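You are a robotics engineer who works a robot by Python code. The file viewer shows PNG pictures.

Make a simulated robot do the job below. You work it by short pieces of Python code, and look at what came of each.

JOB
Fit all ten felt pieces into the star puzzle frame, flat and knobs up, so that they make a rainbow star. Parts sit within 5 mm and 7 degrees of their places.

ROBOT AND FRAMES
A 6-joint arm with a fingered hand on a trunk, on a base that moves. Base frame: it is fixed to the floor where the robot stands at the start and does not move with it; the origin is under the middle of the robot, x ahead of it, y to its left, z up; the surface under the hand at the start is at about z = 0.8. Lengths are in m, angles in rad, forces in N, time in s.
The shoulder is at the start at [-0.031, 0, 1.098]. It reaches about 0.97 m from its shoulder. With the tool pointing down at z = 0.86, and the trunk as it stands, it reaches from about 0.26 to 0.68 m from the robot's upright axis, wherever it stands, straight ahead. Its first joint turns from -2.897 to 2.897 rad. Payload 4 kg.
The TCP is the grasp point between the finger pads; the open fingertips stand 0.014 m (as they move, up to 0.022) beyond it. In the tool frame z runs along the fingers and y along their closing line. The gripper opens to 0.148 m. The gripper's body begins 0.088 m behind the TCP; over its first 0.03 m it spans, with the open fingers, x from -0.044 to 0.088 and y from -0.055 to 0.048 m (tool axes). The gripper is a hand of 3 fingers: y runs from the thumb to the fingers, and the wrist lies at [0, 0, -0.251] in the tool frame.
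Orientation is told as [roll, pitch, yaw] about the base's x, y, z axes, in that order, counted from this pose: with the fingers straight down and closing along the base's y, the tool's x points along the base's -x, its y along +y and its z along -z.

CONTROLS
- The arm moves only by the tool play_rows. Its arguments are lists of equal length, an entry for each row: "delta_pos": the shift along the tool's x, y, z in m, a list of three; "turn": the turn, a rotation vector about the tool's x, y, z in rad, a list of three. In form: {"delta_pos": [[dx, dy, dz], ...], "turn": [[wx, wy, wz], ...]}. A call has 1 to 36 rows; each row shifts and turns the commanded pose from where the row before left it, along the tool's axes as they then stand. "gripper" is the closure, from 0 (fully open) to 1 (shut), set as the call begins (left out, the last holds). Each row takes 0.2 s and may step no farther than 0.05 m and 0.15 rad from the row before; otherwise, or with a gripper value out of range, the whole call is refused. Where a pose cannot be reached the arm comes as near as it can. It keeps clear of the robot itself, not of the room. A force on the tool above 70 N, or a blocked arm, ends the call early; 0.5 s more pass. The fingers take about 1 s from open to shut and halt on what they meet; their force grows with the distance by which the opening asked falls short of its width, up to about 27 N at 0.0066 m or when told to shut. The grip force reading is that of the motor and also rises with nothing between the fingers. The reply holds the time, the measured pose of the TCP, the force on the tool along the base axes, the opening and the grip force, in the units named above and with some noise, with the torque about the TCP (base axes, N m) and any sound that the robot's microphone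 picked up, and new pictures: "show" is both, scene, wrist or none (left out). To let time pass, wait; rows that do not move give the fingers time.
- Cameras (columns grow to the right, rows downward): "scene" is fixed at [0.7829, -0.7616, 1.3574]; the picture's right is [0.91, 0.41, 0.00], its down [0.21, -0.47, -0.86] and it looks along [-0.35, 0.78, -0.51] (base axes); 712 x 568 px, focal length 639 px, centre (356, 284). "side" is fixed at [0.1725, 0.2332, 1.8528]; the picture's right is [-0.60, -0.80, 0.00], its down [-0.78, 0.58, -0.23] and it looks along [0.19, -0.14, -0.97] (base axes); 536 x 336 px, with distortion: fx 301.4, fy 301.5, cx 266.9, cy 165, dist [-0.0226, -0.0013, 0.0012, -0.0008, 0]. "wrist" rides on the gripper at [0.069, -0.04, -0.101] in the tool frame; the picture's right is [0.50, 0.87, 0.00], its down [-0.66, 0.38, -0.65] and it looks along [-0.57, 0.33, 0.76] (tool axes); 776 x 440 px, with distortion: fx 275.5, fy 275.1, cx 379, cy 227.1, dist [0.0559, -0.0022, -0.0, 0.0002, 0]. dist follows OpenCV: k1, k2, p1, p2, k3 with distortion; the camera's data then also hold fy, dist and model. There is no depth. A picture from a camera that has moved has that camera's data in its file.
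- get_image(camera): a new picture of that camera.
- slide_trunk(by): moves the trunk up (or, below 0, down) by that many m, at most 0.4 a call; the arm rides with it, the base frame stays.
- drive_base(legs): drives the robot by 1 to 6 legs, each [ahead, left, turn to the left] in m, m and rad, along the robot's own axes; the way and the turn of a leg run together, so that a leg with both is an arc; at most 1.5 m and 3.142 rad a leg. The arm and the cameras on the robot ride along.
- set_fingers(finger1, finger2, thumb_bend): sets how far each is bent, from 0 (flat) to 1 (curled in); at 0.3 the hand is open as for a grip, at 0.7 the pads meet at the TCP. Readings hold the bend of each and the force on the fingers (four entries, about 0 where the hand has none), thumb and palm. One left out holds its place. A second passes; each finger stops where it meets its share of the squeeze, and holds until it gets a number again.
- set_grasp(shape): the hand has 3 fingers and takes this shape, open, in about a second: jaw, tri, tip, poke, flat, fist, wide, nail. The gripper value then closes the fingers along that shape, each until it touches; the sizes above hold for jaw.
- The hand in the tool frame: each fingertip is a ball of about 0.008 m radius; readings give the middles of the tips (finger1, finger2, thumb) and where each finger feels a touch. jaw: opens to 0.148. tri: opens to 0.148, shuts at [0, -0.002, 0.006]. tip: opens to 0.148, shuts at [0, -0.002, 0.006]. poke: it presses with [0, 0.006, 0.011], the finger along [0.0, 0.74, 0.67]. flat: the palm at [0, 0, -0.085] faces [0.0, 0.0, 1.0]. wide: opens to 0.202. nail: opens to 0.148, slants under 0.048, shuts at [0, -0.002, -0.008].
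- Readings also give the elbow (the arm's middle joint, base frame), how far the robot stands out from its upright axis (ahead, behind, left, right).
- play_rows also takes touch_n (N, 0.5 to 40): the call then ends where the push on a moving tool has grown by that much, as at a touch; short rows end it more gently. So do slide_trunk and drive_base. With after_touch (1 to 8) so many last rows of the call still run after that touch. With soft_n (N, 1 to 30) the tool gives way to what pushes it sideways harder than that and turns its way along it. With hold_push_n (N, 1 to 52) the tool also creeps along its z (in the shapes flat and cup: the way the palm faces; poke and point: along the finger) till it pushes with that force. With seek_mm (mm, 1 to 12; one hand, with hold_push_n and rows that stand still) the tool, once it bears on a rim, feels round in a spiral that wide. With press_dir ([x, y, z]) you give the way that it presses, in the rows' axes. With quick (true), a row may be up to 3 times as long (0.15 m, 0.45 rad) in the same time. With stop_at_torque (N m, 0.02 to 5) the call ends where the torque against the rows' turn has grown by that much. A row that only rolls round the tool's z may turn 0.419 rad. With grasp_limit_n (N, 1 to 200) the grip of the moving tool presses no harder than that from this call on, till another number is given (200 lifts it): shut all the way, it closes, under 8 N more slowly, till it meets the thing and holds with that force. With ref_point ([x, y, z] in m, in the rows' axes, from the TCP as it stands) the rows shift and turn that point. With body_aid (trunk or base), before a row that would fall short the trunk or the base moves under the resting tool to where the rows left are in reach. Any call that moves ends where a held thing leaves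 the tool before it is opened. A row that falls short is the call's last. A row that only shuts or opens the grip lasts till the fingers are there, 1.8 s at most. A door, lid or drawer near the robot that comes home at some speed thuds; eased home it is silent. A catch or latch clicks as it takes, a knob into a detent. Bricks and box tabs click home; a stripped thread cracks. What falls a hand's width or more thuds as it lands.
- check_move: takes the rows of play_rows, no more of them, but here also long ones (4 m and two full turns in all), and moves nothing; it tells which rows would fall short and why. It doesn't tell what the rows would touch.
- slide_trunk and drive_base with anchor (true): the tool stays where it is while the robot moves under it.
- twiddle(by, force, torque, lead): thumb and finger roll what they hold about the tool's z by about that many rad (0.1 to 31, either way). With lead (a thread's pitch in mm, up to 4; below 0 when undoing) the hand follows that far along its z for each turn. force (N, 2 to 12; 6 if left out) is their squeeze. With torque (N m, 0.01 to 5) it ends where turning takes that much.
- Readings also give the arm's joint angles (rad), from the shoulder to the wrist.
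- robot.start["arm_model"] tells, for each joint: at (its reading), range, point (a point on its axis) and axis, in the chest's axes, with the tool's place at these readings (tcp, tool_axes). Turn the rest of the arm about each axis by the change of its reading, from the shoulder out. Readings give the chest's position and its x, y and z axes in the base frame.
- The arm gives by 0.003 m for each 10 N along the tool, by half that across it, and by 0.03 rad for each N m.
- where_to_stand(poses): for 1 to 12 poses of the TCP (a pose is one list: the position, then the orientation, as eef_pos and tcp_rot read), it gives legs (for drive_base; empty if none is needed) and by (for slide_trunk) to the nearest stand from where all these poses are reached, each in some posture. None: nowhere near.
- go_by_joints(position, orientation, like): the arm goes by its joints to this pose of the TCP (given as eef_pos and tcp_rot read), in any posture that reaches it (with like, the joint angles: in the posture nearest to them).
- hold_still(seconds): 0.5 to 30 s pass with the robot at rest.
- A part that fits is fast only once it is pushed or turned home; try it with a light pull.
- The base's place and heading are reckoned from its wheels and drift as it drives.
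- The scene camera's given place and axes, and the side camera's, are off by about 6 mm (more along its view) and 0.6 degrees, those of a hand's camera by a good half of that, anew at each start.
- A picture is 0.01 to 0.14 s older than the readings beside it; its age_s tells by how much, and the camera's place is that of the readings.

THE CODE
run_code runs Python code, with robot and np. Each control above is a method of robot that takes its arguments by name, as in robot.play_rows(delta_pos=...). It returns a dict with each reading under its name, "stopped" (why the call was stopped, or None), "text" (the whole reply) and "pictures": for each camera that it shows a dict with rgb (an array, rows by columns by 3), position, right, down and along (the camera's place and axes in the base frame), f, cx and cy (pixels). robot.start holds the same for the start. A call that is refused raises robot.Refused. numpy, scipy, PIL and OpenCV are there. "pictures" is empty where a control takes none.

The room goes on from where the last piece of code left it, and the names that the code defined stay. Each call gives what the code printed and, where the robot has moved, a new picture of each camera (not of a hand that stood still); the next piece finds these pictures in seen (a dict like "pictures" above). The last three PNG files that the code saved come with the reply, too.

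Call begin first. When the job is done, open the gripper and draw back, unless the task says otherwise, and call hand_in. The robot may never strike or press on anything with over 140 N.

Request:
begin()

```text
The code runs in /workdir/runs/start0.
time: 0.0
eef_pos: [0.37, -0.2469, 1.0438]
tcp_rot: [0.0, 0.0, -0.001]
force: [-0.5, 0.0, 0.4]
ft_torque: [0.01, -0.01, 0.02]
grip_width: 0.1478
grasp_force: 0.2
shape: jaw
bend: [0.3, 0.3, 0.3]
finger forces: [0.0, 0.0, 0.0, 0.1, 0.0, 0.1]
fingertips: [[0.0715, 0.0407, 0.0064], [-0.0711, 0.0403, 0.0062], [-0.0006, -0.082, 0.0061]]
joint angles: [0.597, 0.197, 0.0, 1.787, 0.101, 1.031, -2.213]
elbow: [0.1129, -0.0621, 1.441]
trunk travel left (down, up): [-0.25, 0.067]
robot x, y, heading: [0.0025, -0.0029, -0.001]
stands out: [0.453, 0.293, 0.35, 0.339]
chest position: [-0.0607, 0.0011, 1.1031]
chest axes: [[0.988, 0.0, -0.1541], [0.0, 1.0, 0.0], [0.1541, 0.0, 0.988]]
at 0 s; pictures: scene, wrist, side
```

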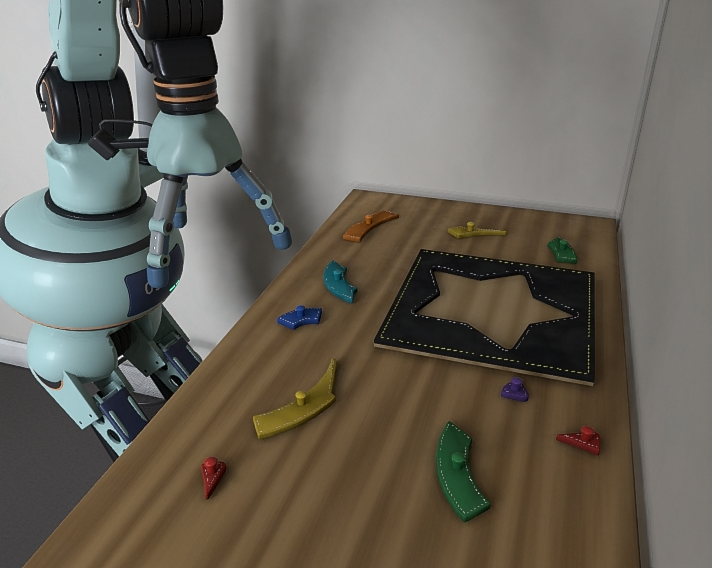

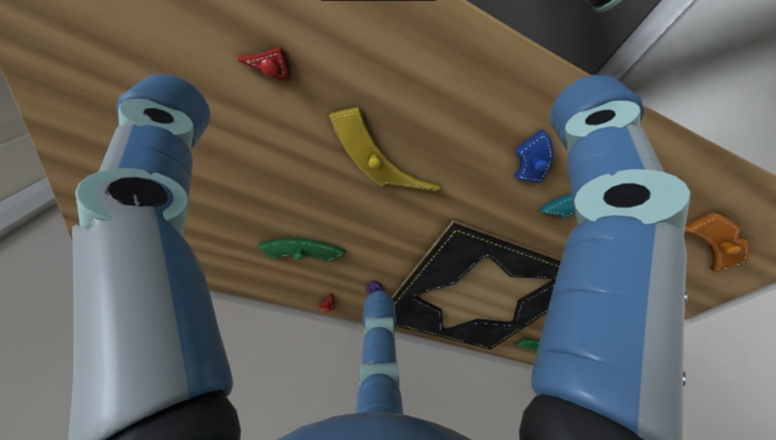

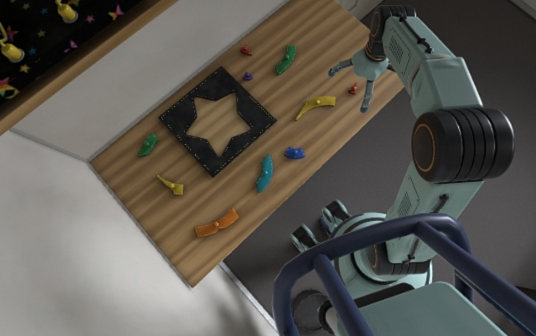

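```python
import cv2, json
from PIL import Image
s=robot.start
for k,v in s.items():
    if k!='pictures': print(k, v)
for c,p in s['pictures'].items():
    print(c,{k:v for k,v in p.items() if k!='rgb'}, p['rgb'].shape)
def save(name,rgb,scale=1,crop=None):
    if crop is not None:
        x0,y0,x1,y1=crop; rgb=rgb[y0:y1,x0:x1]
    if scale!=1: rgb=cv2.resize(rgb,None,fx=scale,fy=scale,interpolation=cv2.INTER_CUBIC)
    Image.fromarray(rgb).save(name)
save('a.png',s['pictures']['scene']['rgb'],3,(180,180,640,540))
save('b.png',s['pictures']['side']['rgb'],4,(80,20,400,290))
```

```text
stopped None
text time: 0.0
eef_pos: [0.37, -0.2469, 1.0438]
tcp_rot: [0.0, 0.0, -0.001]
force: [-0.5, 0.0, 0.4]
ft_torque: [0.01, -0.01, 0.02]
grip_width: 0.1478
grasp_force: 0.2
shape: jaw
bend: [0.3, 0.3, 0.3]
finger forces: [0.0, 0.0, 0.0, 0.1, 0.0, 0.1]
fingertips: [[0.0715, 0.0407, 0.0064], [-0.0711, 0.0403, 0.0062], [-0.0006, -0.082, 0.0061]]
joint angles: [0.597, 0.197, 0.0, 1.787, 0.101, 1.031, -2.213]
elbow: [0.1129, -0.0621, 1.441]
trunk travel left (down, up): [-0.25, 0.067]
robot x, y, heading: [0.0025, -0.0029, -0.001]
stands out: [0.453, 0.293, 0.35, 0.339]
chest position: [-0.0607, 0.0011, 1.1031]
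chest axes: [[0.988, 0.0, -0.1541], [0.0, 1.0, 0.0], [0.1541, 0.0, 0.988]]
time 0.0
eef_pos [0.37, -0.2469, 1.0438]
tcp_rot [0.0, 0.0, -0.001]
force [-0.5, 0.0, 0.4]
ft_torque [0.01, -0.01, 0.02]
grip_width 0.1478
grasp_force 0.2
shape jaw
bend [0.3, 0.3, 0.3]
finger forces [0.0, 0.0, 0.0, 0.1, 0.0, 0.1]
fingertips [[0.0715, 0.0407, 0.0064], [-0.0711, 0.0403, 0.0062], [-0.0006, -0.082, 0.0061]]
joint angles [0.597, 0.197, 0.0, 1.787, 0.101, 1.031, -2.213]
elbow [0.1129, -0.0621, 1.441]
trunk travel left (down, up) [-0.25, 0.067]
robot x, y, heading [0.0025, -0.0029, -0.001]
stands out [0.453, 0.293, 0.35, 0.339]
chest position [-0.0607, 0.0011, 1.1031]
chest axes [[0.988, 0.0, -0.1541], [0.0, 1.0, 0.0], [0.1541, 0.0, 0.988]]
arm_model {'at': [0.59638, 0.19635, 0.0, 1.78687, 0.10123, 1.03201, -2.21378], 'range': [[-2.86234, 2.86234], [-1.46608, 2.05949], [0.0, 0.0], [0.03491, 2.56563], [-2.86234, 2.86234], [-2.00713, 2.00713], [-3.00197, 3.00197]], 'point': [[0.03, 0.0, -0.1675], [0.03, 0.0, 0.0], [0.0481, -0.0123, 0.1102], [0.1213, -0.062, 0.3598], [0.2177, -0.1275, 0.3503], [0.3959, -0.2484, 0.2561], [0.4067, -0.2484, 0.1869]], 'axis': [[0.0, 0.0, -1.0], [0.5617, 0.8273, 0.0], [0.0, 0.0, 0.0], [0.5617, 0.8273, 0.0], [0.758, -0.5146, -0.4008], [0.5923, 0.8003, 0.0925], [0.1544, -0.0001, -0.988]], 'slides': [False, False, False, False, False, False, False], 'tcp': [0.4346, -0.2484, 0.0084], 'tool_axes': [[-0.988, 0.0, -0.1544], [0.0, 1.0, -0.0001], [0.1544, -0.0001, -0.988]]}
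scene {'position': array([ 0.7829, -0.7616,  1.3574]), 'right': array([0.9121, 0.41  , 0.    ]), 'down': array([ 0.2099, -0.467 , -0.859 ]), 'along': array([-0.3521,  0.7835, -0.512 ]), 'f': 639.3, 'cx': 356.0, 'cy': 284.0, 'age_s': 0.052} (568, 712, 3)
wrist {'position': array([ 0.3022, -0.2876,  1.1444]), 'right': array([-0.5   ,  0.866 ,  0.0018]), 'down': array([0.6554, 0.3771, 0.6544]), 'along': array([ 0.566 ,  0.3284, -0.7561]), 'f': 275.5, 'cx': 379.0, 'cy': 227.1, 'fy': 275.1, 'dist': array([ 0.0559, -0.0022, -0.    ,  0.0002,  0.    ]), 'model': 'radial', 'age_s': 0.052} (440, 776, 3)
side {'position': array([0.1725, 0.2332, 1.8528]), 'right': array([-0.6015, -0.7989,  0.    ]), 'down': array([-0.7768,  0.5849, -0.2333]), 'along': array([ 0.1864, -0.1403, -0.9724]), 'f': 301.4, 'cx': 266.9, 'cy': 165.0, 'fy': 301.5, 'dist': array([-0.0226, -0.0013,  0.0012, -0.0008,  0.    ]), 'model': 'radial', 'age_s': 0.025} (336, 536, 3)
at 0 s; pictures: a.png, b.png
```

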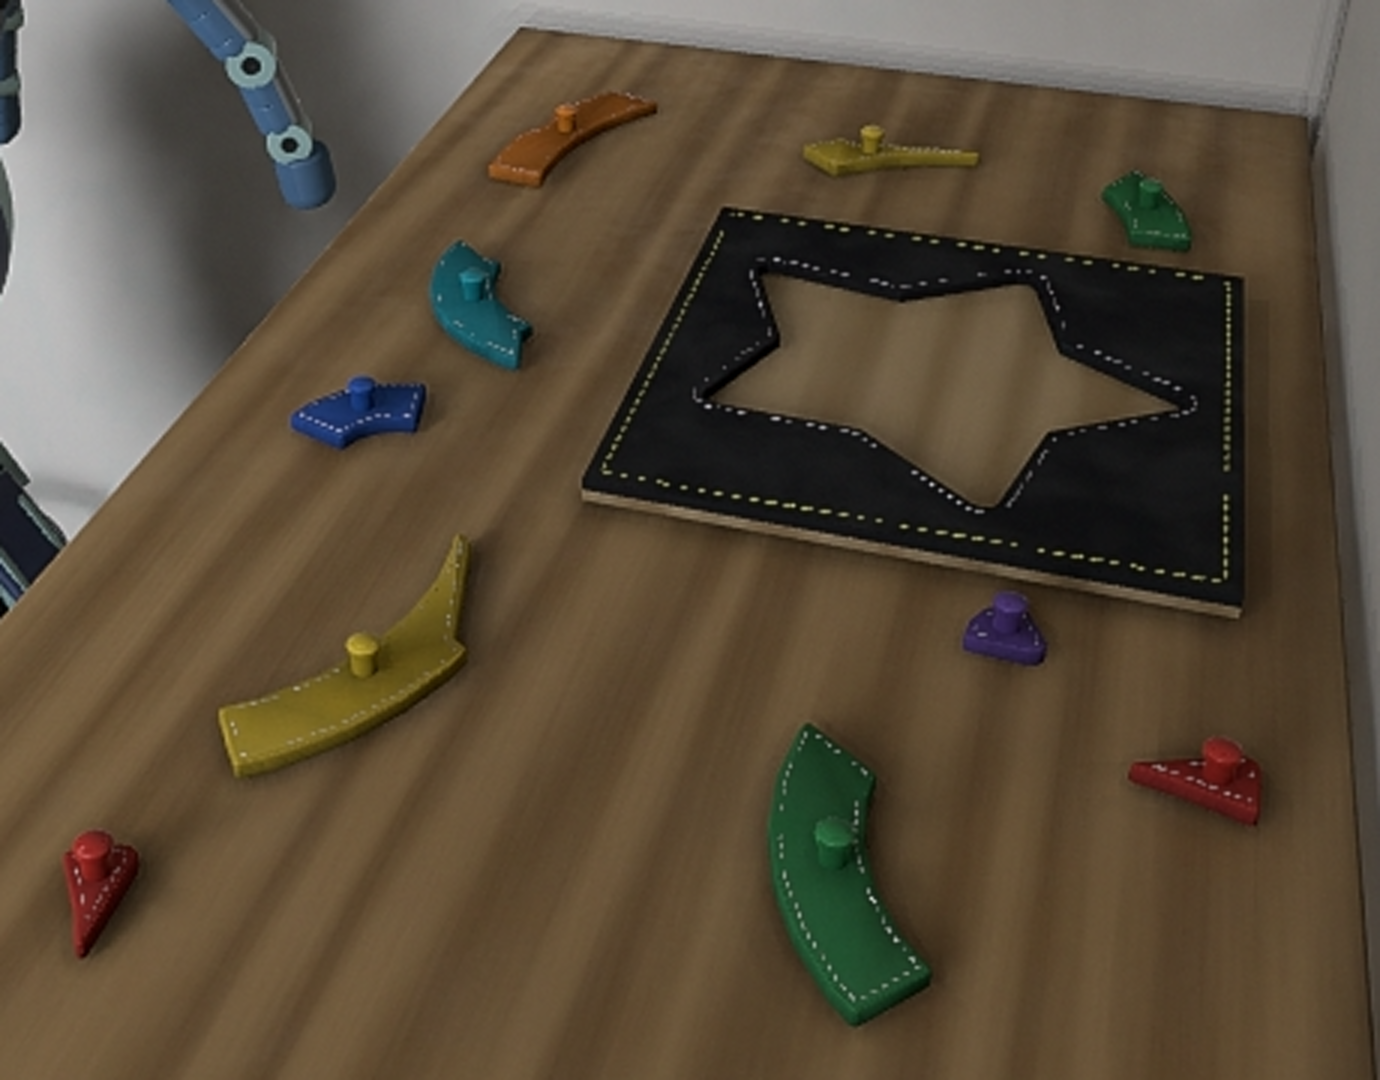

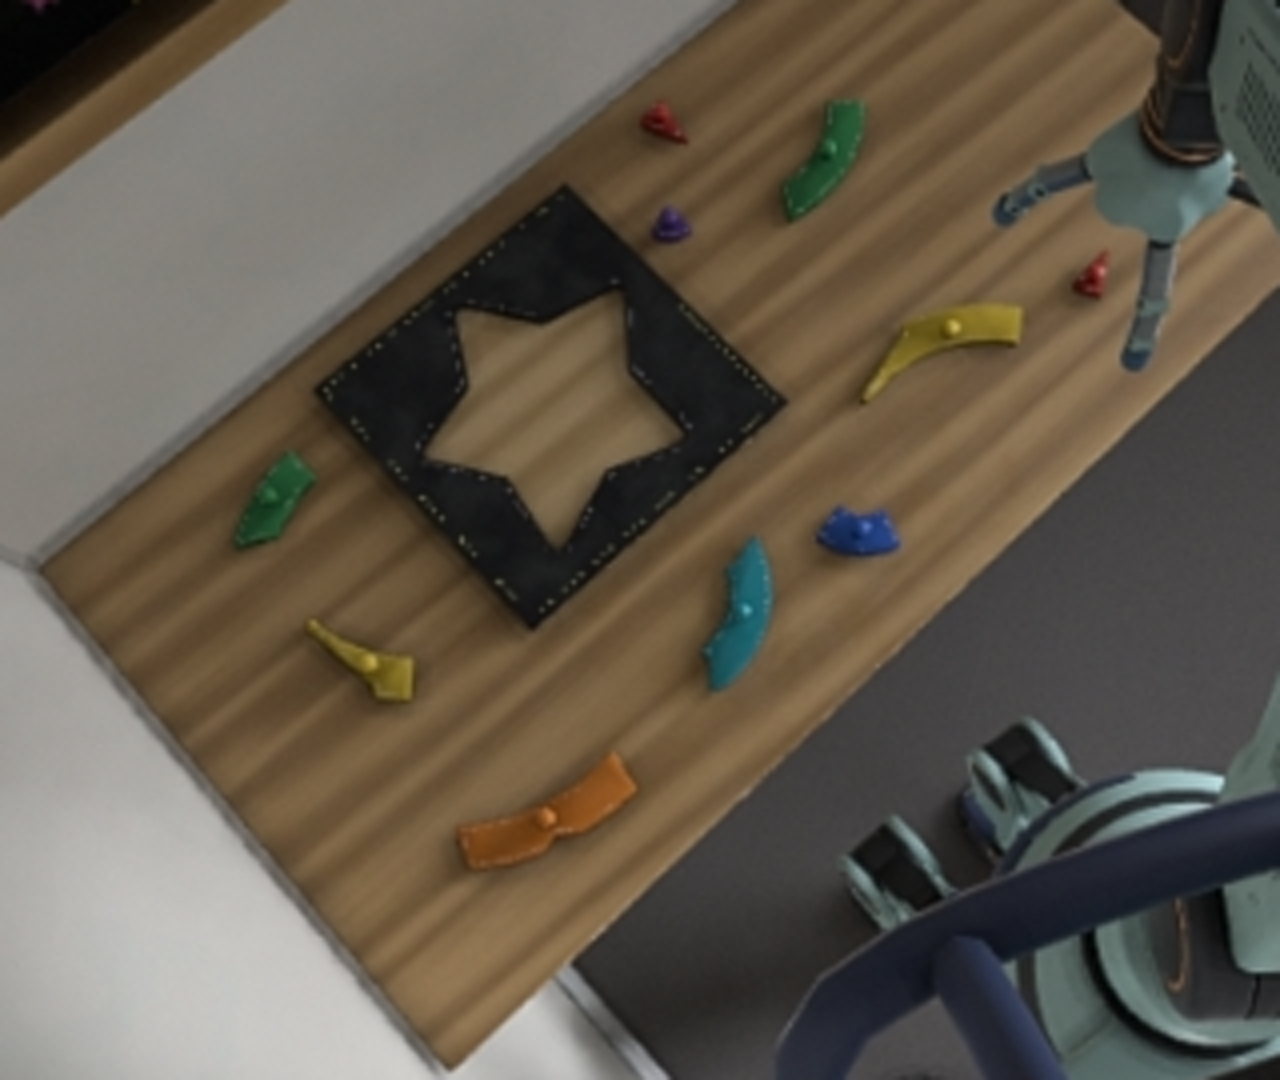

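```python
from scipy.spatial.transform import Rotation as Rot
def camR(p): return np.array([p['right'],p['down'],p['along']],float)
def camK(p): return np.array([[p['f'],0,p['cx']],[0,p.get('fy',p['f']),p['cy']],[0,0,1.]])
def camD(p): return np.array(p.get('dist',np.zeros(5)),float)
def proj(p,P):
    P=np.asarray(P,float); sh=P.shape[:-1]
    X=(P.reshape(-1,3)-p['position'])@camR(p).T
    z=np.maximum(X[:,2],1e-3)
    x=X[:,0]/z; y=X[:,1]/z
    k1,k2,p1,p2,k3=camD(p)
    r2=np.minimum(x*x+y*y,9)
    rad=1+k1*r2+k2*r2**2+k3*r2**3
    xd=x*rad+2*p1*x*y+p2*(r2+2*x*x); yd=y*rad+p1*(r2+2*y*y)+2*p2*x*y
    K=camK(p)
    return np.stack([K[0,0]*xd+K[0,2],K[1,1]*yd+K[1,2]],-1).reshape(sh+(2,))
def ray(p,uv):
    uv=np.asarray(uv,float).reshape(-1,1,2)
    n=cv2.undistortPointsIter(uv,camK(p),camD(p),None,None,(3,50,1e-9)).reshape(-1,2)
    d=np.c_[n,np.ones(len(n))]@camR(p)
    return d/np.linalg.norm(d,axis=1,keepdims=True)
def onplane(p,uv,z):
    d=ray(p,uv); t=(z-p['position'][2])/d[:,2]
    return p['position']+d*t[:,None]
def tri(obs):
    A=np.zeros((3,3));b=np.zeros(3)
    for p,uv in obs:
        d=ray(p,uv)[0]; M=np.eye(3)-np.outer(d,d); A+=M; b+=M@p['position']
    X=np.linalg.solve(A,b)
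    return X,[np.round(proj(p,X)-uv,1) for p,uv in obs]
# ortho: picture up = +x, picture left = +y
def ortho(p,z,xr,yr,res=0.001,grid=0.05):
    xs=np.arange(xr[1],xr[0],-res); ys=np.arange(yr[1],yr[0],-res)
    Y,X=np.meshgrid(ys,xs)
    uv=proj(p,np.stack([X,Y,np.full_like(X,z)],-1)).astype(np.float32)
    im=cv2.remap(p['rgb'],uv[...,0],uv[...,1],cv2.INTER_CUBIC)
    if grid:
        im=im.copy()
        for x in np.arange(np.ceil(xr[0]/grid)*grid,xr[1],grid):
            r=int(round((xr[1]-x)/res)); cv2.line(im,(0,r),(12,r),(255,255,255),1); cv2.putText(im,'%.2f'%x,(14,r+4),0,0.4,(255,255,255),1)
        for y in np.arange(np.ceil(yr[0]/grid)*grid,yr[1],grid):
            c=int(round((yr[1]-y)/res)); cv2.line(im,(c,0),(c,12),(255,255,255),1); cv2.putText(im,'%.2f'%y,(c-15,24),0,0.4,(255,255,255),1)
    return im
P0=s['pictures']
save('a.png',ortho(P0['scene'],0.81,(0.25,0.85),(-0.45,0.55),0.0007))
save('b.png',ortho(P0['side'],0.81,(0.25,0.85),(-0.45,0.55),0.0007))
save('c.png',ortho(P0['wrist'],0.81,(0.25,0.85),(-0.45,0.55),0.0007))
sc=lambda x,y:np.array([180+(x+.5)/3-.5,180+(y+.5)/3-.5]); sd=lambda x,y:np.array([80+(x+.5)/4-.5,20+(y+.5)/4-.5])
for a,b in [((583,484),(787,401)),((1243,604),(565,184)),((1243,279),(316,389)),((722,208),(533,629)),((362,643),(952,326)),((92,840),(1092,274)),((361,382),(861,527))]:
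    print(tri([(P0['scene'],sc(*a)),(P0['side'],sd(*b))]))
```

```text
(array([ 0.49158574, -0.05034183,  0.80134995]), [array([-0.5,  0.1]), array([-0.2, -0.1])])
(array([ 0.79992052, -0.01485918,  0.80334331]), [array([ 0.4, -0.1]), array([0.1, 0.1])])
(array([0.76494898, 0.29353037, 0.80255371]), [array([ 0.2, -0.1]), array([0. , 0.1])])
(array([0.45589146, 0.26112812, 0.79811136]), [array([0., 0.]), array([-0., -0.])])
(array([ 0.45575554, -0.21452033,  0.81522575]), [array([-2. ,  0.2]), array([-0.7, -0.2])])
(array([ 0.41693193, -0.35520197,  0.81500987]), [array([-1.8,  0.1]), array([-0.5, -0.1])])
(array([ 0.35375847, -0.02680985,  0.81069922]), [array([-1.3,  0.1]), array([-0.5, -0.2])])
at 0 s; pictures: a.png, b.png, c.png
```

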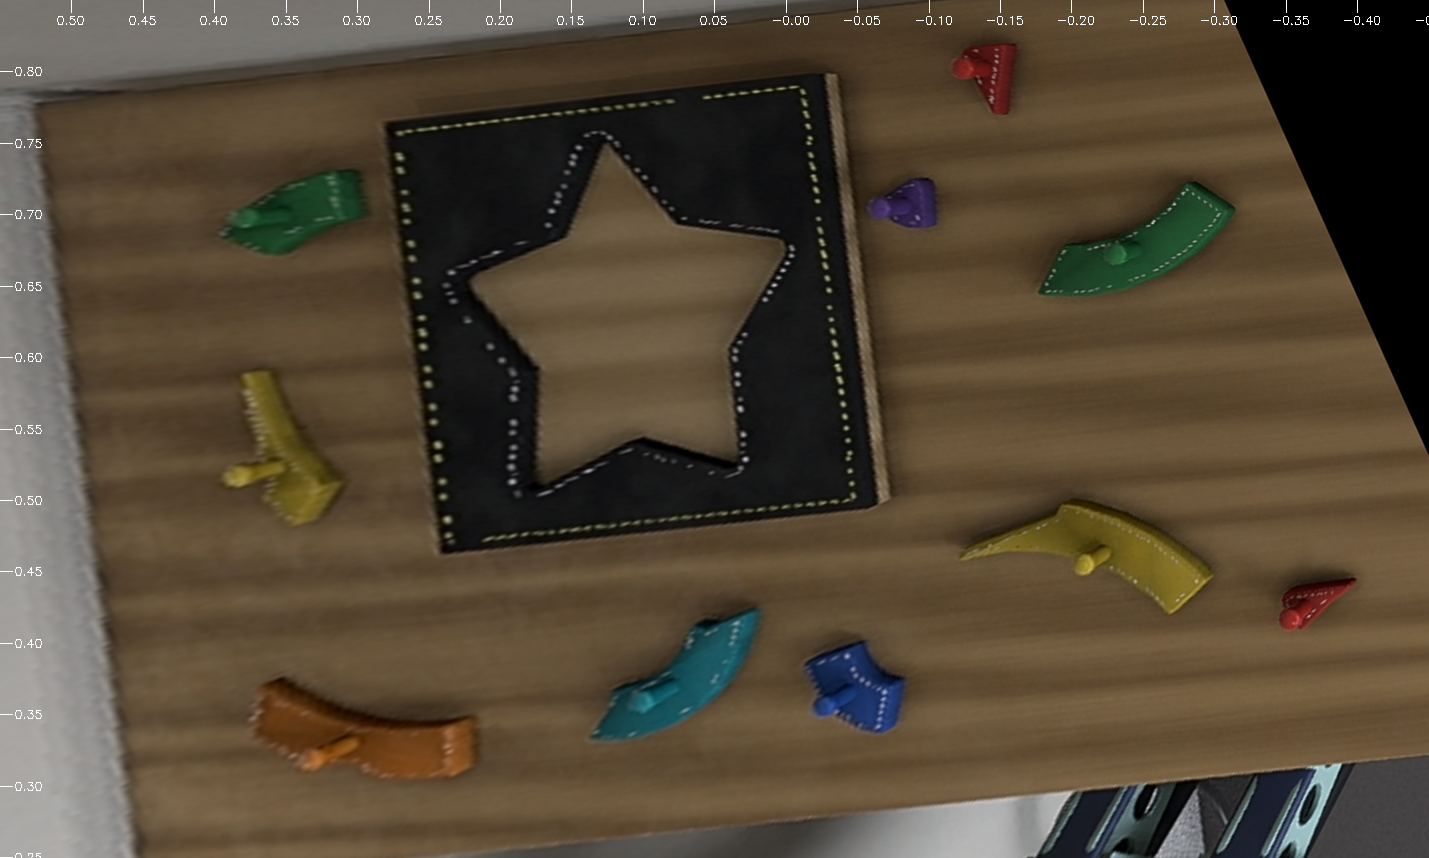

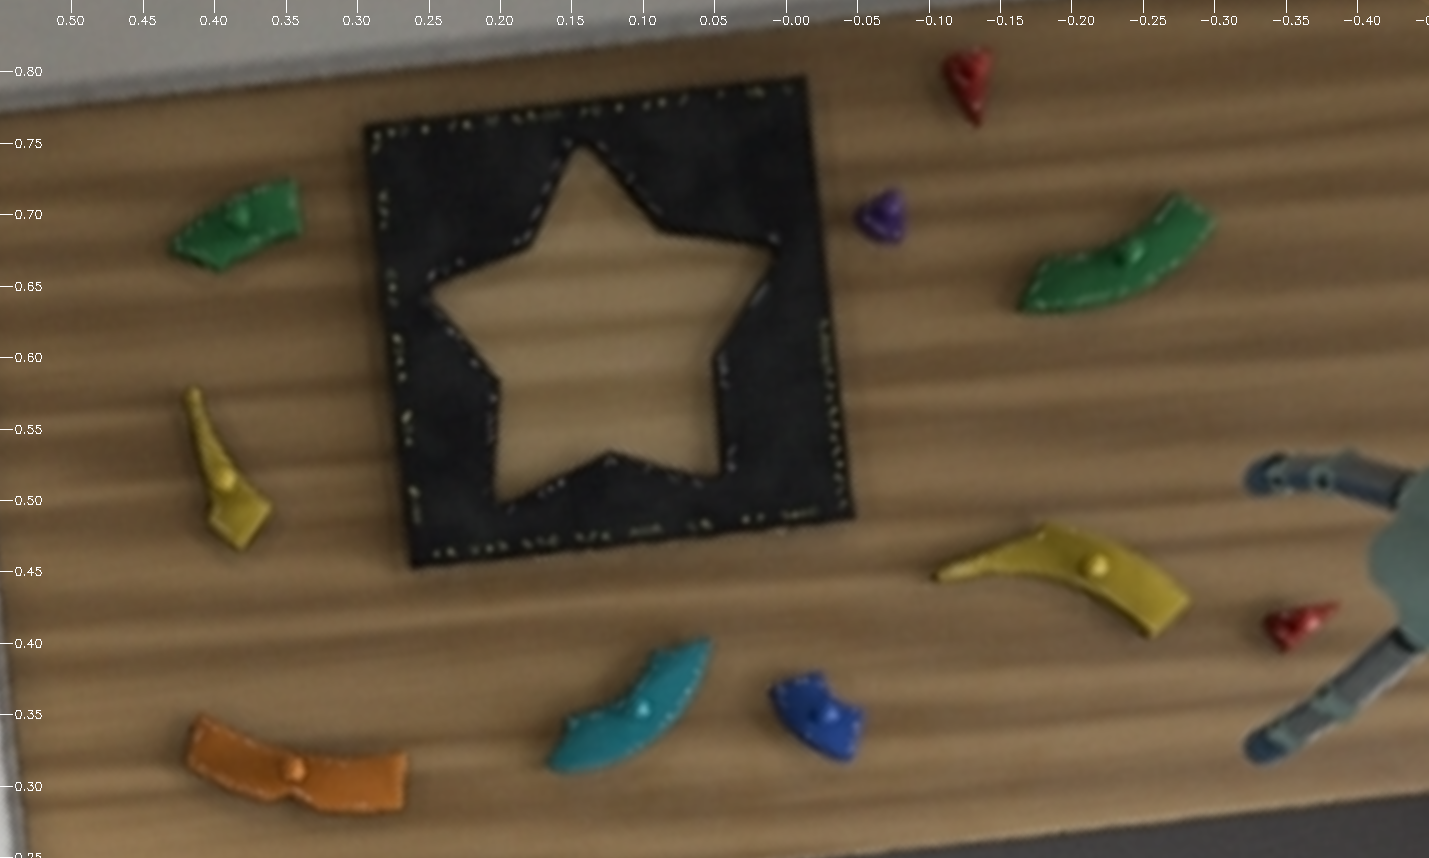

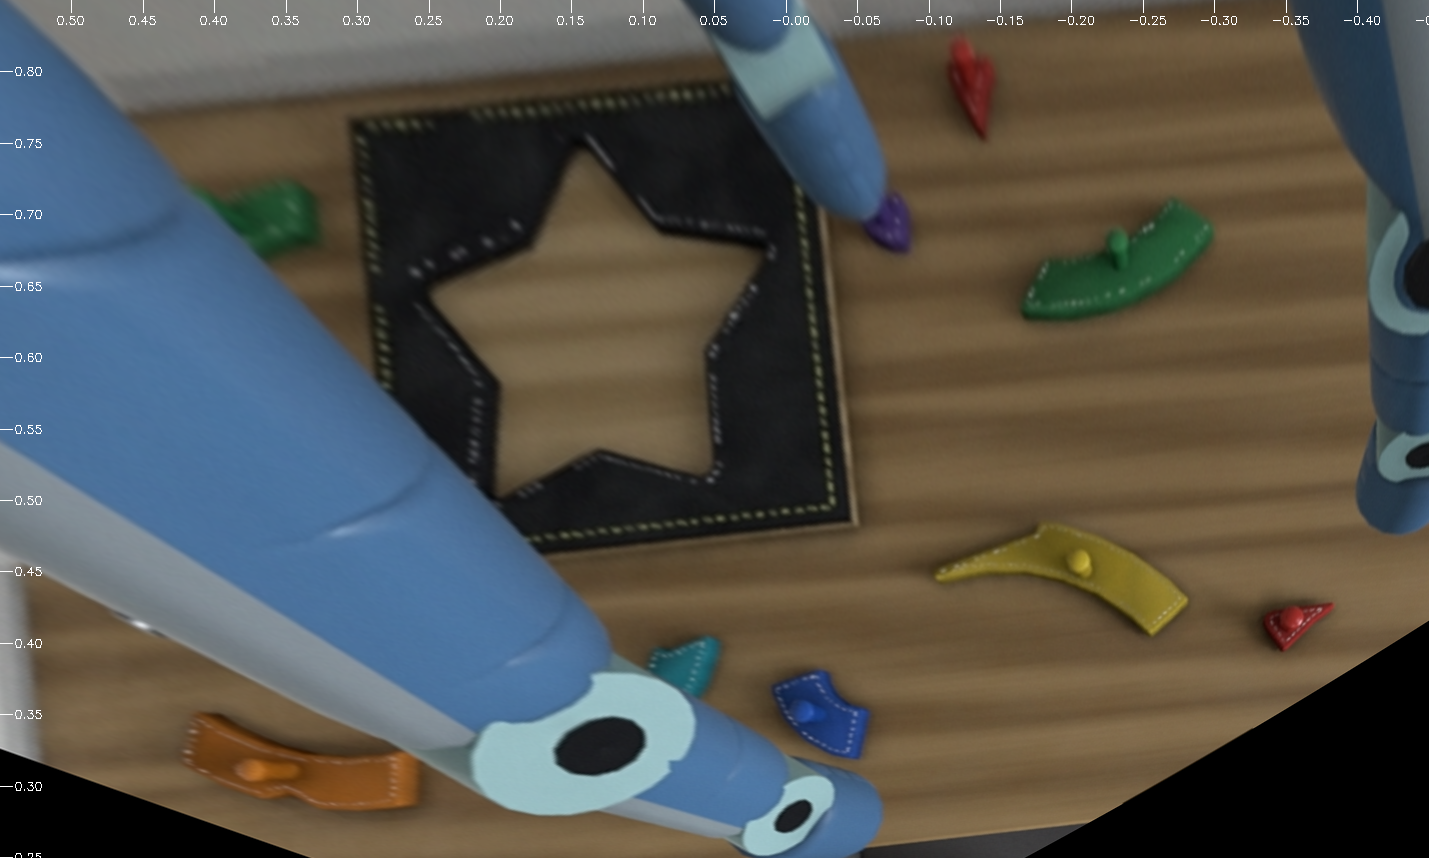

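```python
pts={'red1':(0.79,-0.125),'purple':(0.70,-0.07),'greenL':(0.67,-0.24),'yelL':(0.455,-0.215),'red2':(0.417,-0.355),'blue':(0.354,-0.027),'teal':(0.355,0.1),'orange':(0.315,0.345),'yelS':(0.515,0.39),'greenS':(0.70,0.385),'top':(0.74,0.14),'ctr':(0.62,0.13)}
for k,(x,y) in pts.items():
    r=robot.where_to_stand(poses=[[x,y,0.825,0,0,0]])
    print(k,r['text'])
r=robot.where_to_stand(poses=[[x,y,0.825,0,0,0] for x,y in pts.values()]); print(r)
```

```text
red1 legs: None
by: None
purple legs: [[0.075, -0.075, 0.0]]
by: 0.0
greenL legs: [[0.075, -0.15, 0.0]]
by: 0.0
yelL legs: []
by: 0.0
red2 legs: []
by: 0.0
blue legs: []
by: 0.0
teal legs: []
by: 0.0
orange legs: []
by: 0.0
yelS legs: []
by: 0.0
greenS legs: None
by: None
top legs: None
by: None
ctr legs: [[0.075, -0.075, 0.0]]
by: 0.0
{'stopped': None, 'text': 'legs: None\nby: None', 'legs': None, 'by': None, 'pictures': {}}
at 0 s; pictures: scene, wrist, side
```

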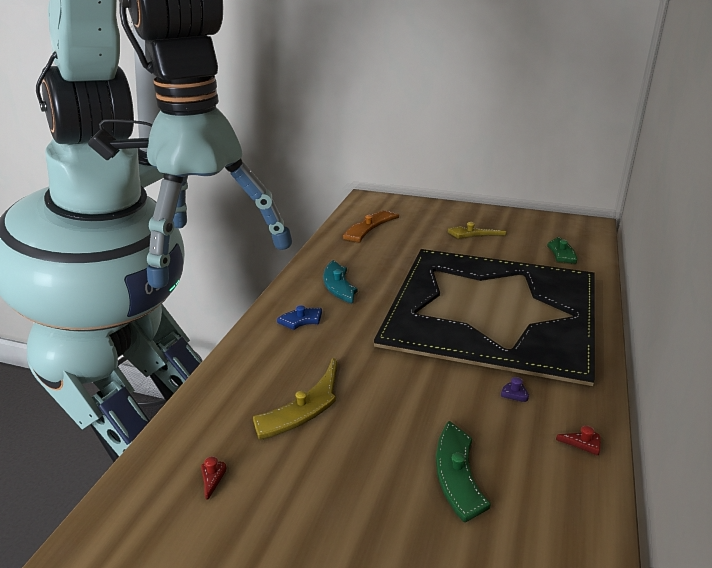

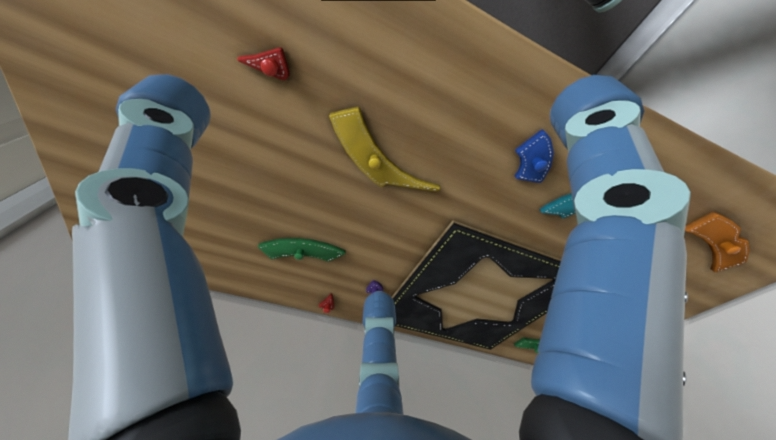

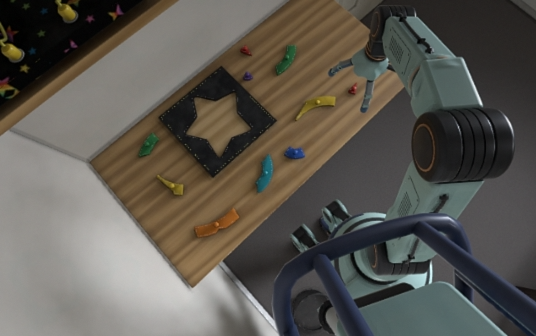

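```python
save('a.png',s['pictures']['scene']['rgb'],3,(0,120,300,500))
save('b.png',s['pictures']['side']['rgb'],4,(240,150,536,336))
print(onplane(P0['side'],[sd(450,1070),sd(1279,282),sd(40,568),sd(740,0)],0.795))
for uv in [(0,262),(185,262)]:
    d=ray(P0['scene'],uv)[0]; t=(0-P0['scene']['position'][1])/d[1]; print(P0['scene']['position']+t*d, d)
for k in ['red1','greenS','top']:
    x,y=pts[k]
    for pitch in (-0.1,-0.2,-0.3,-0.4):
        r=robot.where_to_stand(poses=[[x,y,0.825,0,pitch,0]])
        print(k,pitch,r['legs'],r['by'])
for x in np.arange(0.6,0.8,0.02):
    r=robot.where_to_stand(poses=[[float(x),0,0.825,0,0,0]]); print(round(x,2),r['legs'],r['by'])
```

```text
[[ 0.19276596  0.52677578  0.795     ]
 [ 0.30505279 -0.50829661  0.795     ]
 [ 0.774295    0.58873549  0.795     ]
 [ 0.87199626 -0.28201125  0.795     ]]
[-0.3732941   0.          0.71421313] [-0.75736527  0.49888629 -0.42131974]
[0.116913   0.         0.82482442] [-0.58249617  0.66612274 -0.46580974]
red1 -0.1 None None
red1 -0.2 [[0.075, -0.075, 0.0], [0.0, 0.0, 1.047]] 0.0
red1 -0.3 [[0.075, -0.075, 0.0]] 0.0
red1 -0.4 [[0.075, -0.075, 0.0]] 0.0
greenS -0.1 None None
greenS -0.2 None None
greenS -0.3 None None
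greenS -0.4 None None
top -0.1 [[0.075, -0.075, 0.0], [0.0, 0.0, -1.047]] 0.0
top -0.2 [[0.075, -0.075, 0.0]] 0.0
top -0.3 [[0.075, -0.075, 0.0]] 0.0
top -0.4 [[0.075, -0.075, 0.0]] 0.0
0.6 [[0.075, -0.075, 0.0]] 0.0
0.62 [[0.075, -0.075, 0.0]] 0.0
0.64 [[0.075, -0.075, 0.0]] 0.0
0.66 [[0.075, -0.075, 0.0]] 0.0
0.68 [[0.075, -0.075, 0.0]] 0.0
0.7 [[0.075, -0.075, 0.0]] 0.0
0.72 [[0.075, -0.075, 0.0]] 0.0
0.74 [[0.075, -0.075, 0.0], [0.0, 0.0, -1.047]] 0.0
0.76 None None
0.78 None None
0.8 None None
at 0 s; pictures: scene, wrist, side, a.png, b.png
```

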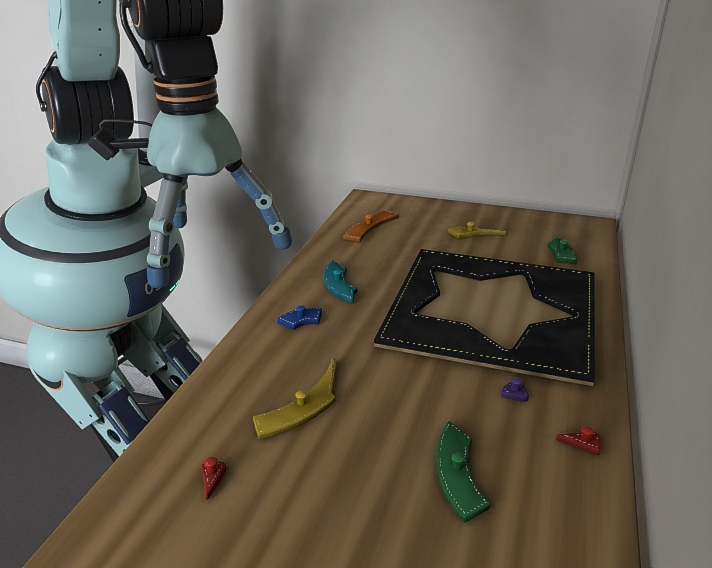

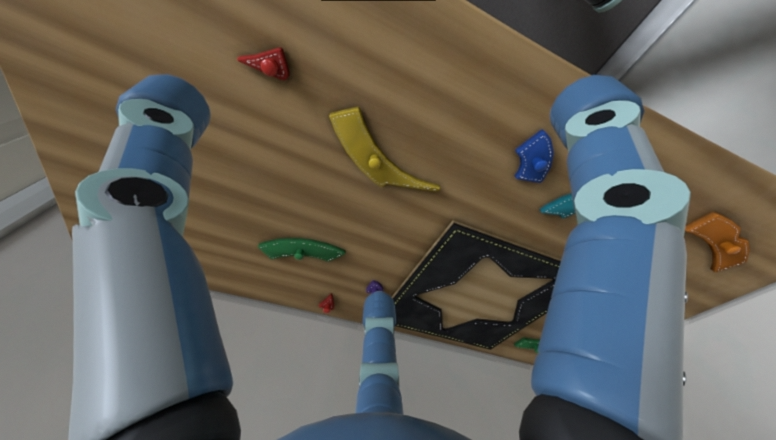

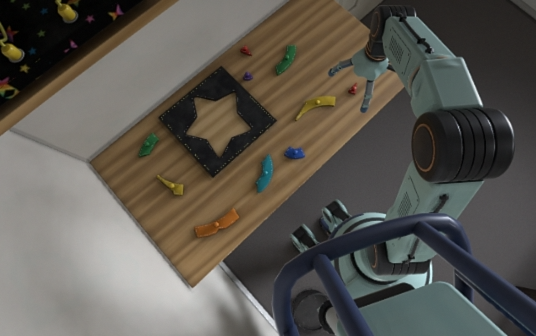

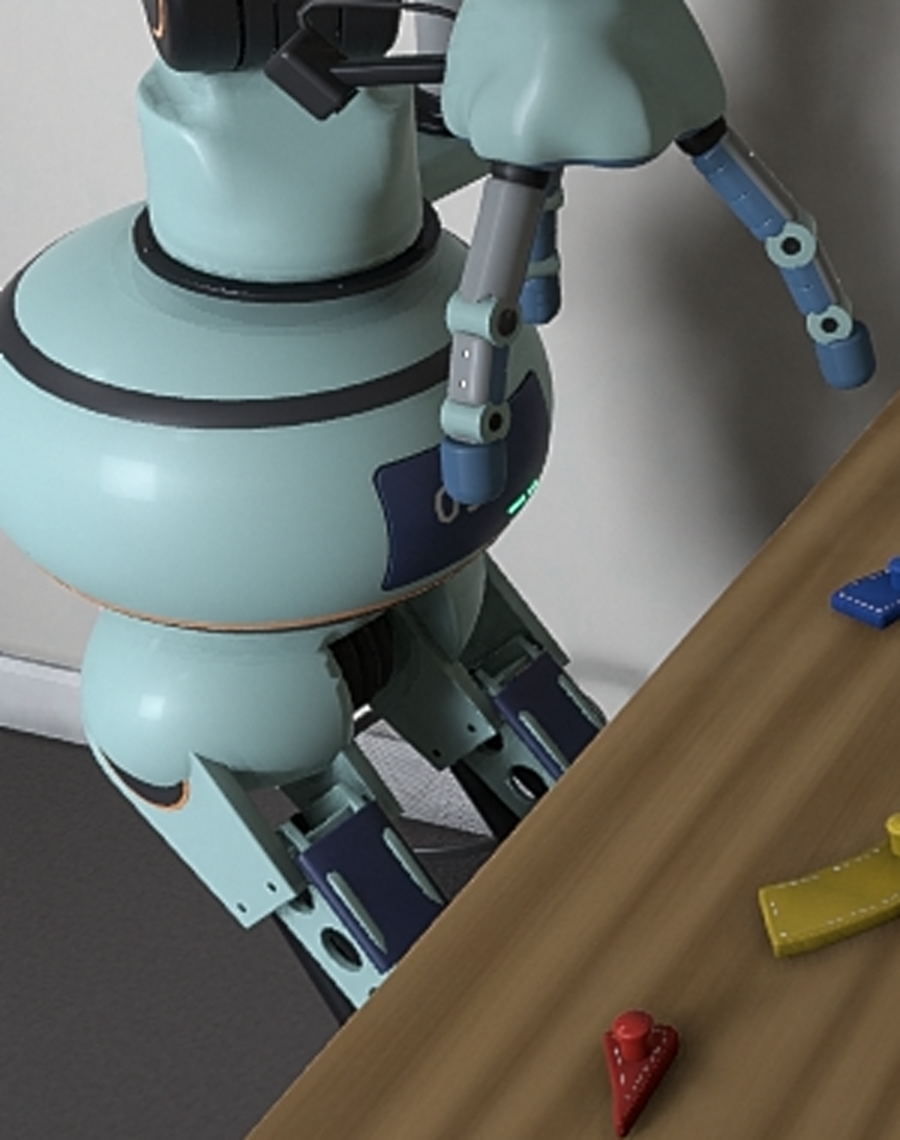

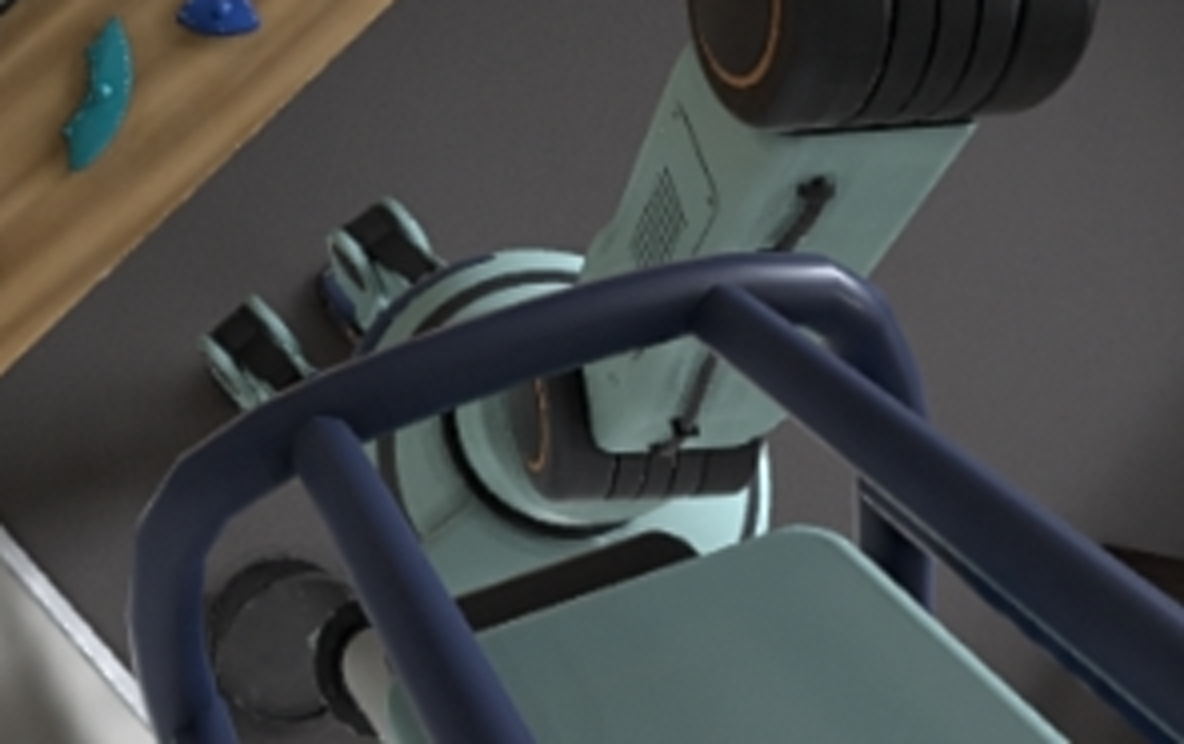

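```python
R0=np.diag([-1.,1,-1])
LAST={'r':robot.start}
def rec(r):
    if 'eef_pos' in r: LAST['r']=r
    return r
def Rof(r): return Rot.from_euler('xyz',r['tcp_rot']).as_matrix()@R0
def pose(r=None):
    r=r or LAST['r']; return np.array(r['eef_pos'],float),Rof(r)
def Rz(a): return Rot.from_rotvec([0,0,a]).as_matrix()
def mkR(yaw,tilt=(0,0)): return Rot.from_rotvec([tilt[0],tilt[1],0]).as_matrix()@Rz(yaw)@R0
def decomp(R,yawref):
    z=-R[:,2]; ax=np.cross([0,0,1],z); n=np.linalg.norm(ax)
    tv=ax/n*np.arctan2(n,z[2]) if n>1e-9 else np.zeros(3)
    M=Rot.from_rotvec(-tv).as_matrix()@R@R0
    y=np.arctan2(M[1,0],M[0,0]); y+=2*np.pi*np.round((yawref-y)/(2*np.pi))
    return y,tv[:2]
def yawnow(r=None):
    r=r or LAST['r']; q=r['joint angles']
    return decomp(Rof(r),-q[0]-q[6]-np.pi/2+r['robot x, y, heading'][2])
def brief(r=None):
    r=r or LAST['r']; y,t=yawnow(r)
    print('t',r['time'],'pos',r['eef_pos'],'yaw %.3f'%y,'tilt',np.round(t,3),'F',r['force'],'w',r['grip_width'],'gf',r['grasp_force'],'q',r['joint angles'],'STOP:'+str(r['stopped']) if r['stopped'] else '')
def mkrows(p0,y0,t0,p1,y1,t1,step=0.03,astep=0.12,nmin=1):
    p0,p1,t0,t1=[np.array(a,float) for a in (p0,p1,t0,t1)]
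    n=int(max(nmin,np.ceil(np.linalg.norm(p1-p0)/step),np.ceil((abs(y1-y0)+np.linalg.norm(t1-t0))/astep)))
    dp=[];dr=[];pp=p0;Rp=mkR(y0,t0)
    for i in range(1,n+1):
        a=i/n; p=p0+(p1-p0)*a; R=mkR(y0+(y1-y0)*a,t0+(t1-t0)*a)
        dp.append((Rp.T@(p-pp)).tolist()); dr.append(Rot.from_matrix(Rp.T@R).as_rotvec().tolist()); pp=p;Rp=R
    return dp,dr
def check(p1,y1=None,t1=None):
    p0,_=pose(); y0,t0=yawnow()
    y1=y0 if y1 is None else y1; t1=t0 if t1 is None else t1
    dp,dr=mkrows(p0,y0,t0,p1,y1,t1,0.08,0.3)
    return robot.check_move(delta_pos=dp,turn=dr)['text']
def goto(p1,y1=None,t1=None,step=0.03,astep=0.12,quiet=False,**kw):
    p0,_=pose(); y0,t0=yawnow()
    y1=y0 if y1 is None else y1; t1=t0 if t1 is None else t1
    dp,dr=mkrows(p0,y0,t0,p1,y1,t1,step,astep)
    for i in range(0,len(dp),36):
        r=rec(robot.play_rows(delta_pos=dp[i:i+36],turn=dr[i:i+36],**kw))
        if r['stopped']: break
    if not quiet or r['stopped']: brief(r)
    return r
def still(n=2,**kw):
    return rec(robot.play_rows(delta_pos=[[0,0,0]]*n,turn=[[0,0,0]]*n,**kw))
r=rec(robot.set_grasp(shape='tip')); print(r['text'])
ims=[]
for g in (0.5,0.7,0.8,0.85,0.9,1.0):
    r=still(4,gripper=g,show='both'); print(g,r['grip_width'],r['fingertips'],r['bend'],r['grasp_force'])
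    ims.append((r['pictures']['wrist']['rgb'],r['pictures']['scene']['rgb']))
save('a.png',np.vstack([np.hstack([ims[1][0],ims[2][0]]),np.hstack([ims[4][0],ims[5][0]])]))
save('b.png',np.hstack([i[1][130:310,130:290] for i in ims[1:]]),2)
for z in (0.3,0.4,0.5): print(onplane(P0['side'],[(297.5,230),(331,204),(313,310)],z))
```

```text
time: 0.9
eef_pos: [0.37, -0.2469, 1.0438]
tcp_rot: [0.0, 0.0, -0.001]
force: [0.5, 0.0, -0.4]
ft_torque: [0.01, -0.01, 0.0]
grip_width: 0.1478
grasp_force: 0.0
shape: tip
bend: [0.3, 0.3, 0.3]
finger forces: [0.1, 0.0, 0.0, 0.1, 0.0, 0.0]
fingertips: [[0.0715, 0.0407, 0.0064], [-0.0711, 0.0403, 0.0062], [-0.0006, -0.082, 0.0061]]
joint angles: [0.597, 0.197, 0.0, 1.787, 0.101, 1.031, -2.213]
elbow: [0.1129, -0.0621, 1.441]
trunk travel left (down, up): [-0.25, 0.067]
robot x, y, heading: [0.0025, -0.0029, -0.001]
stands out: [0.453, 0.293, 0.35, 0.339]
chest position: [-0.0607, 0.0011, 1.1031]
chest axes: [[0.988, 0.0, -0.1542], [0.0, 1.0, 0.0], [0.1542, 0.0, 0.988]]
0.5 0.0735 [[0.0386, 0.0218, 0.0063], [-0.0387, 0.0227, 0.0065], [0.0001, -0.0452, 0.0063]] [0.5, 0.5, 0.5] 0.0
0.7 0.0438 [[0.0259, 0.0154, 0.0067], [-0.0267, 0.0147, 0.0059], [-0.0001, -0.0291, 0.0058]] [0.58, 0.58, 0.58] 0.0
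0.8 0.0304 [[0.0201, 0.0104, 0.0064], [-0.0193, 0.0115, 0.006], [-0.0002, -0.023, 0.0059]] [0.62, 0.62, 0.61] 0.1
0.85 0.0224 [[0.0151, 0.0107, 0.0053], [-0.0165, 0.0093, 0.0053], [0.0008, -0.0193, 0.0058]] [0.64, 0.64, 0.64] 0.1
0.9 0.0156 [[0.0131, 0.0081, 0.0049], [-0.0129, 0.0088, 0.0041], [0.0001, -0.0154, 0.0058]] [0.66, 0.66, 0.66] 0.2
1.0 0.0 [[0.0056, 0.0042, 0.0047], [-0.0051, 0.0038, 0.0048], [0.0001, -0.0039, 0.0059]] [0.71, 0.71, 0.7] 27.3
[[ 0.10823764  0.08843735  0.3       ]
 [ 0.10697736 -0.13039781  0.3       ]
 [-0.23019406  0.26074918  0.3       ]]
[[ 0.11237612  0.09776003  0.4       ]
 [ 0.111197   -0.10698219  0.4       ]
 [-0.20426065  0.25897502  0.4       ]]
[[ 0.1165146   0.10708272  0.5       ]
 [ 0.11541665 -0.08356656  0.5       ]
 [-0.17832723  0.25720085  0.5       ]]
at 11 s; pictures: scene, wrist, side, a.png, b.png
```

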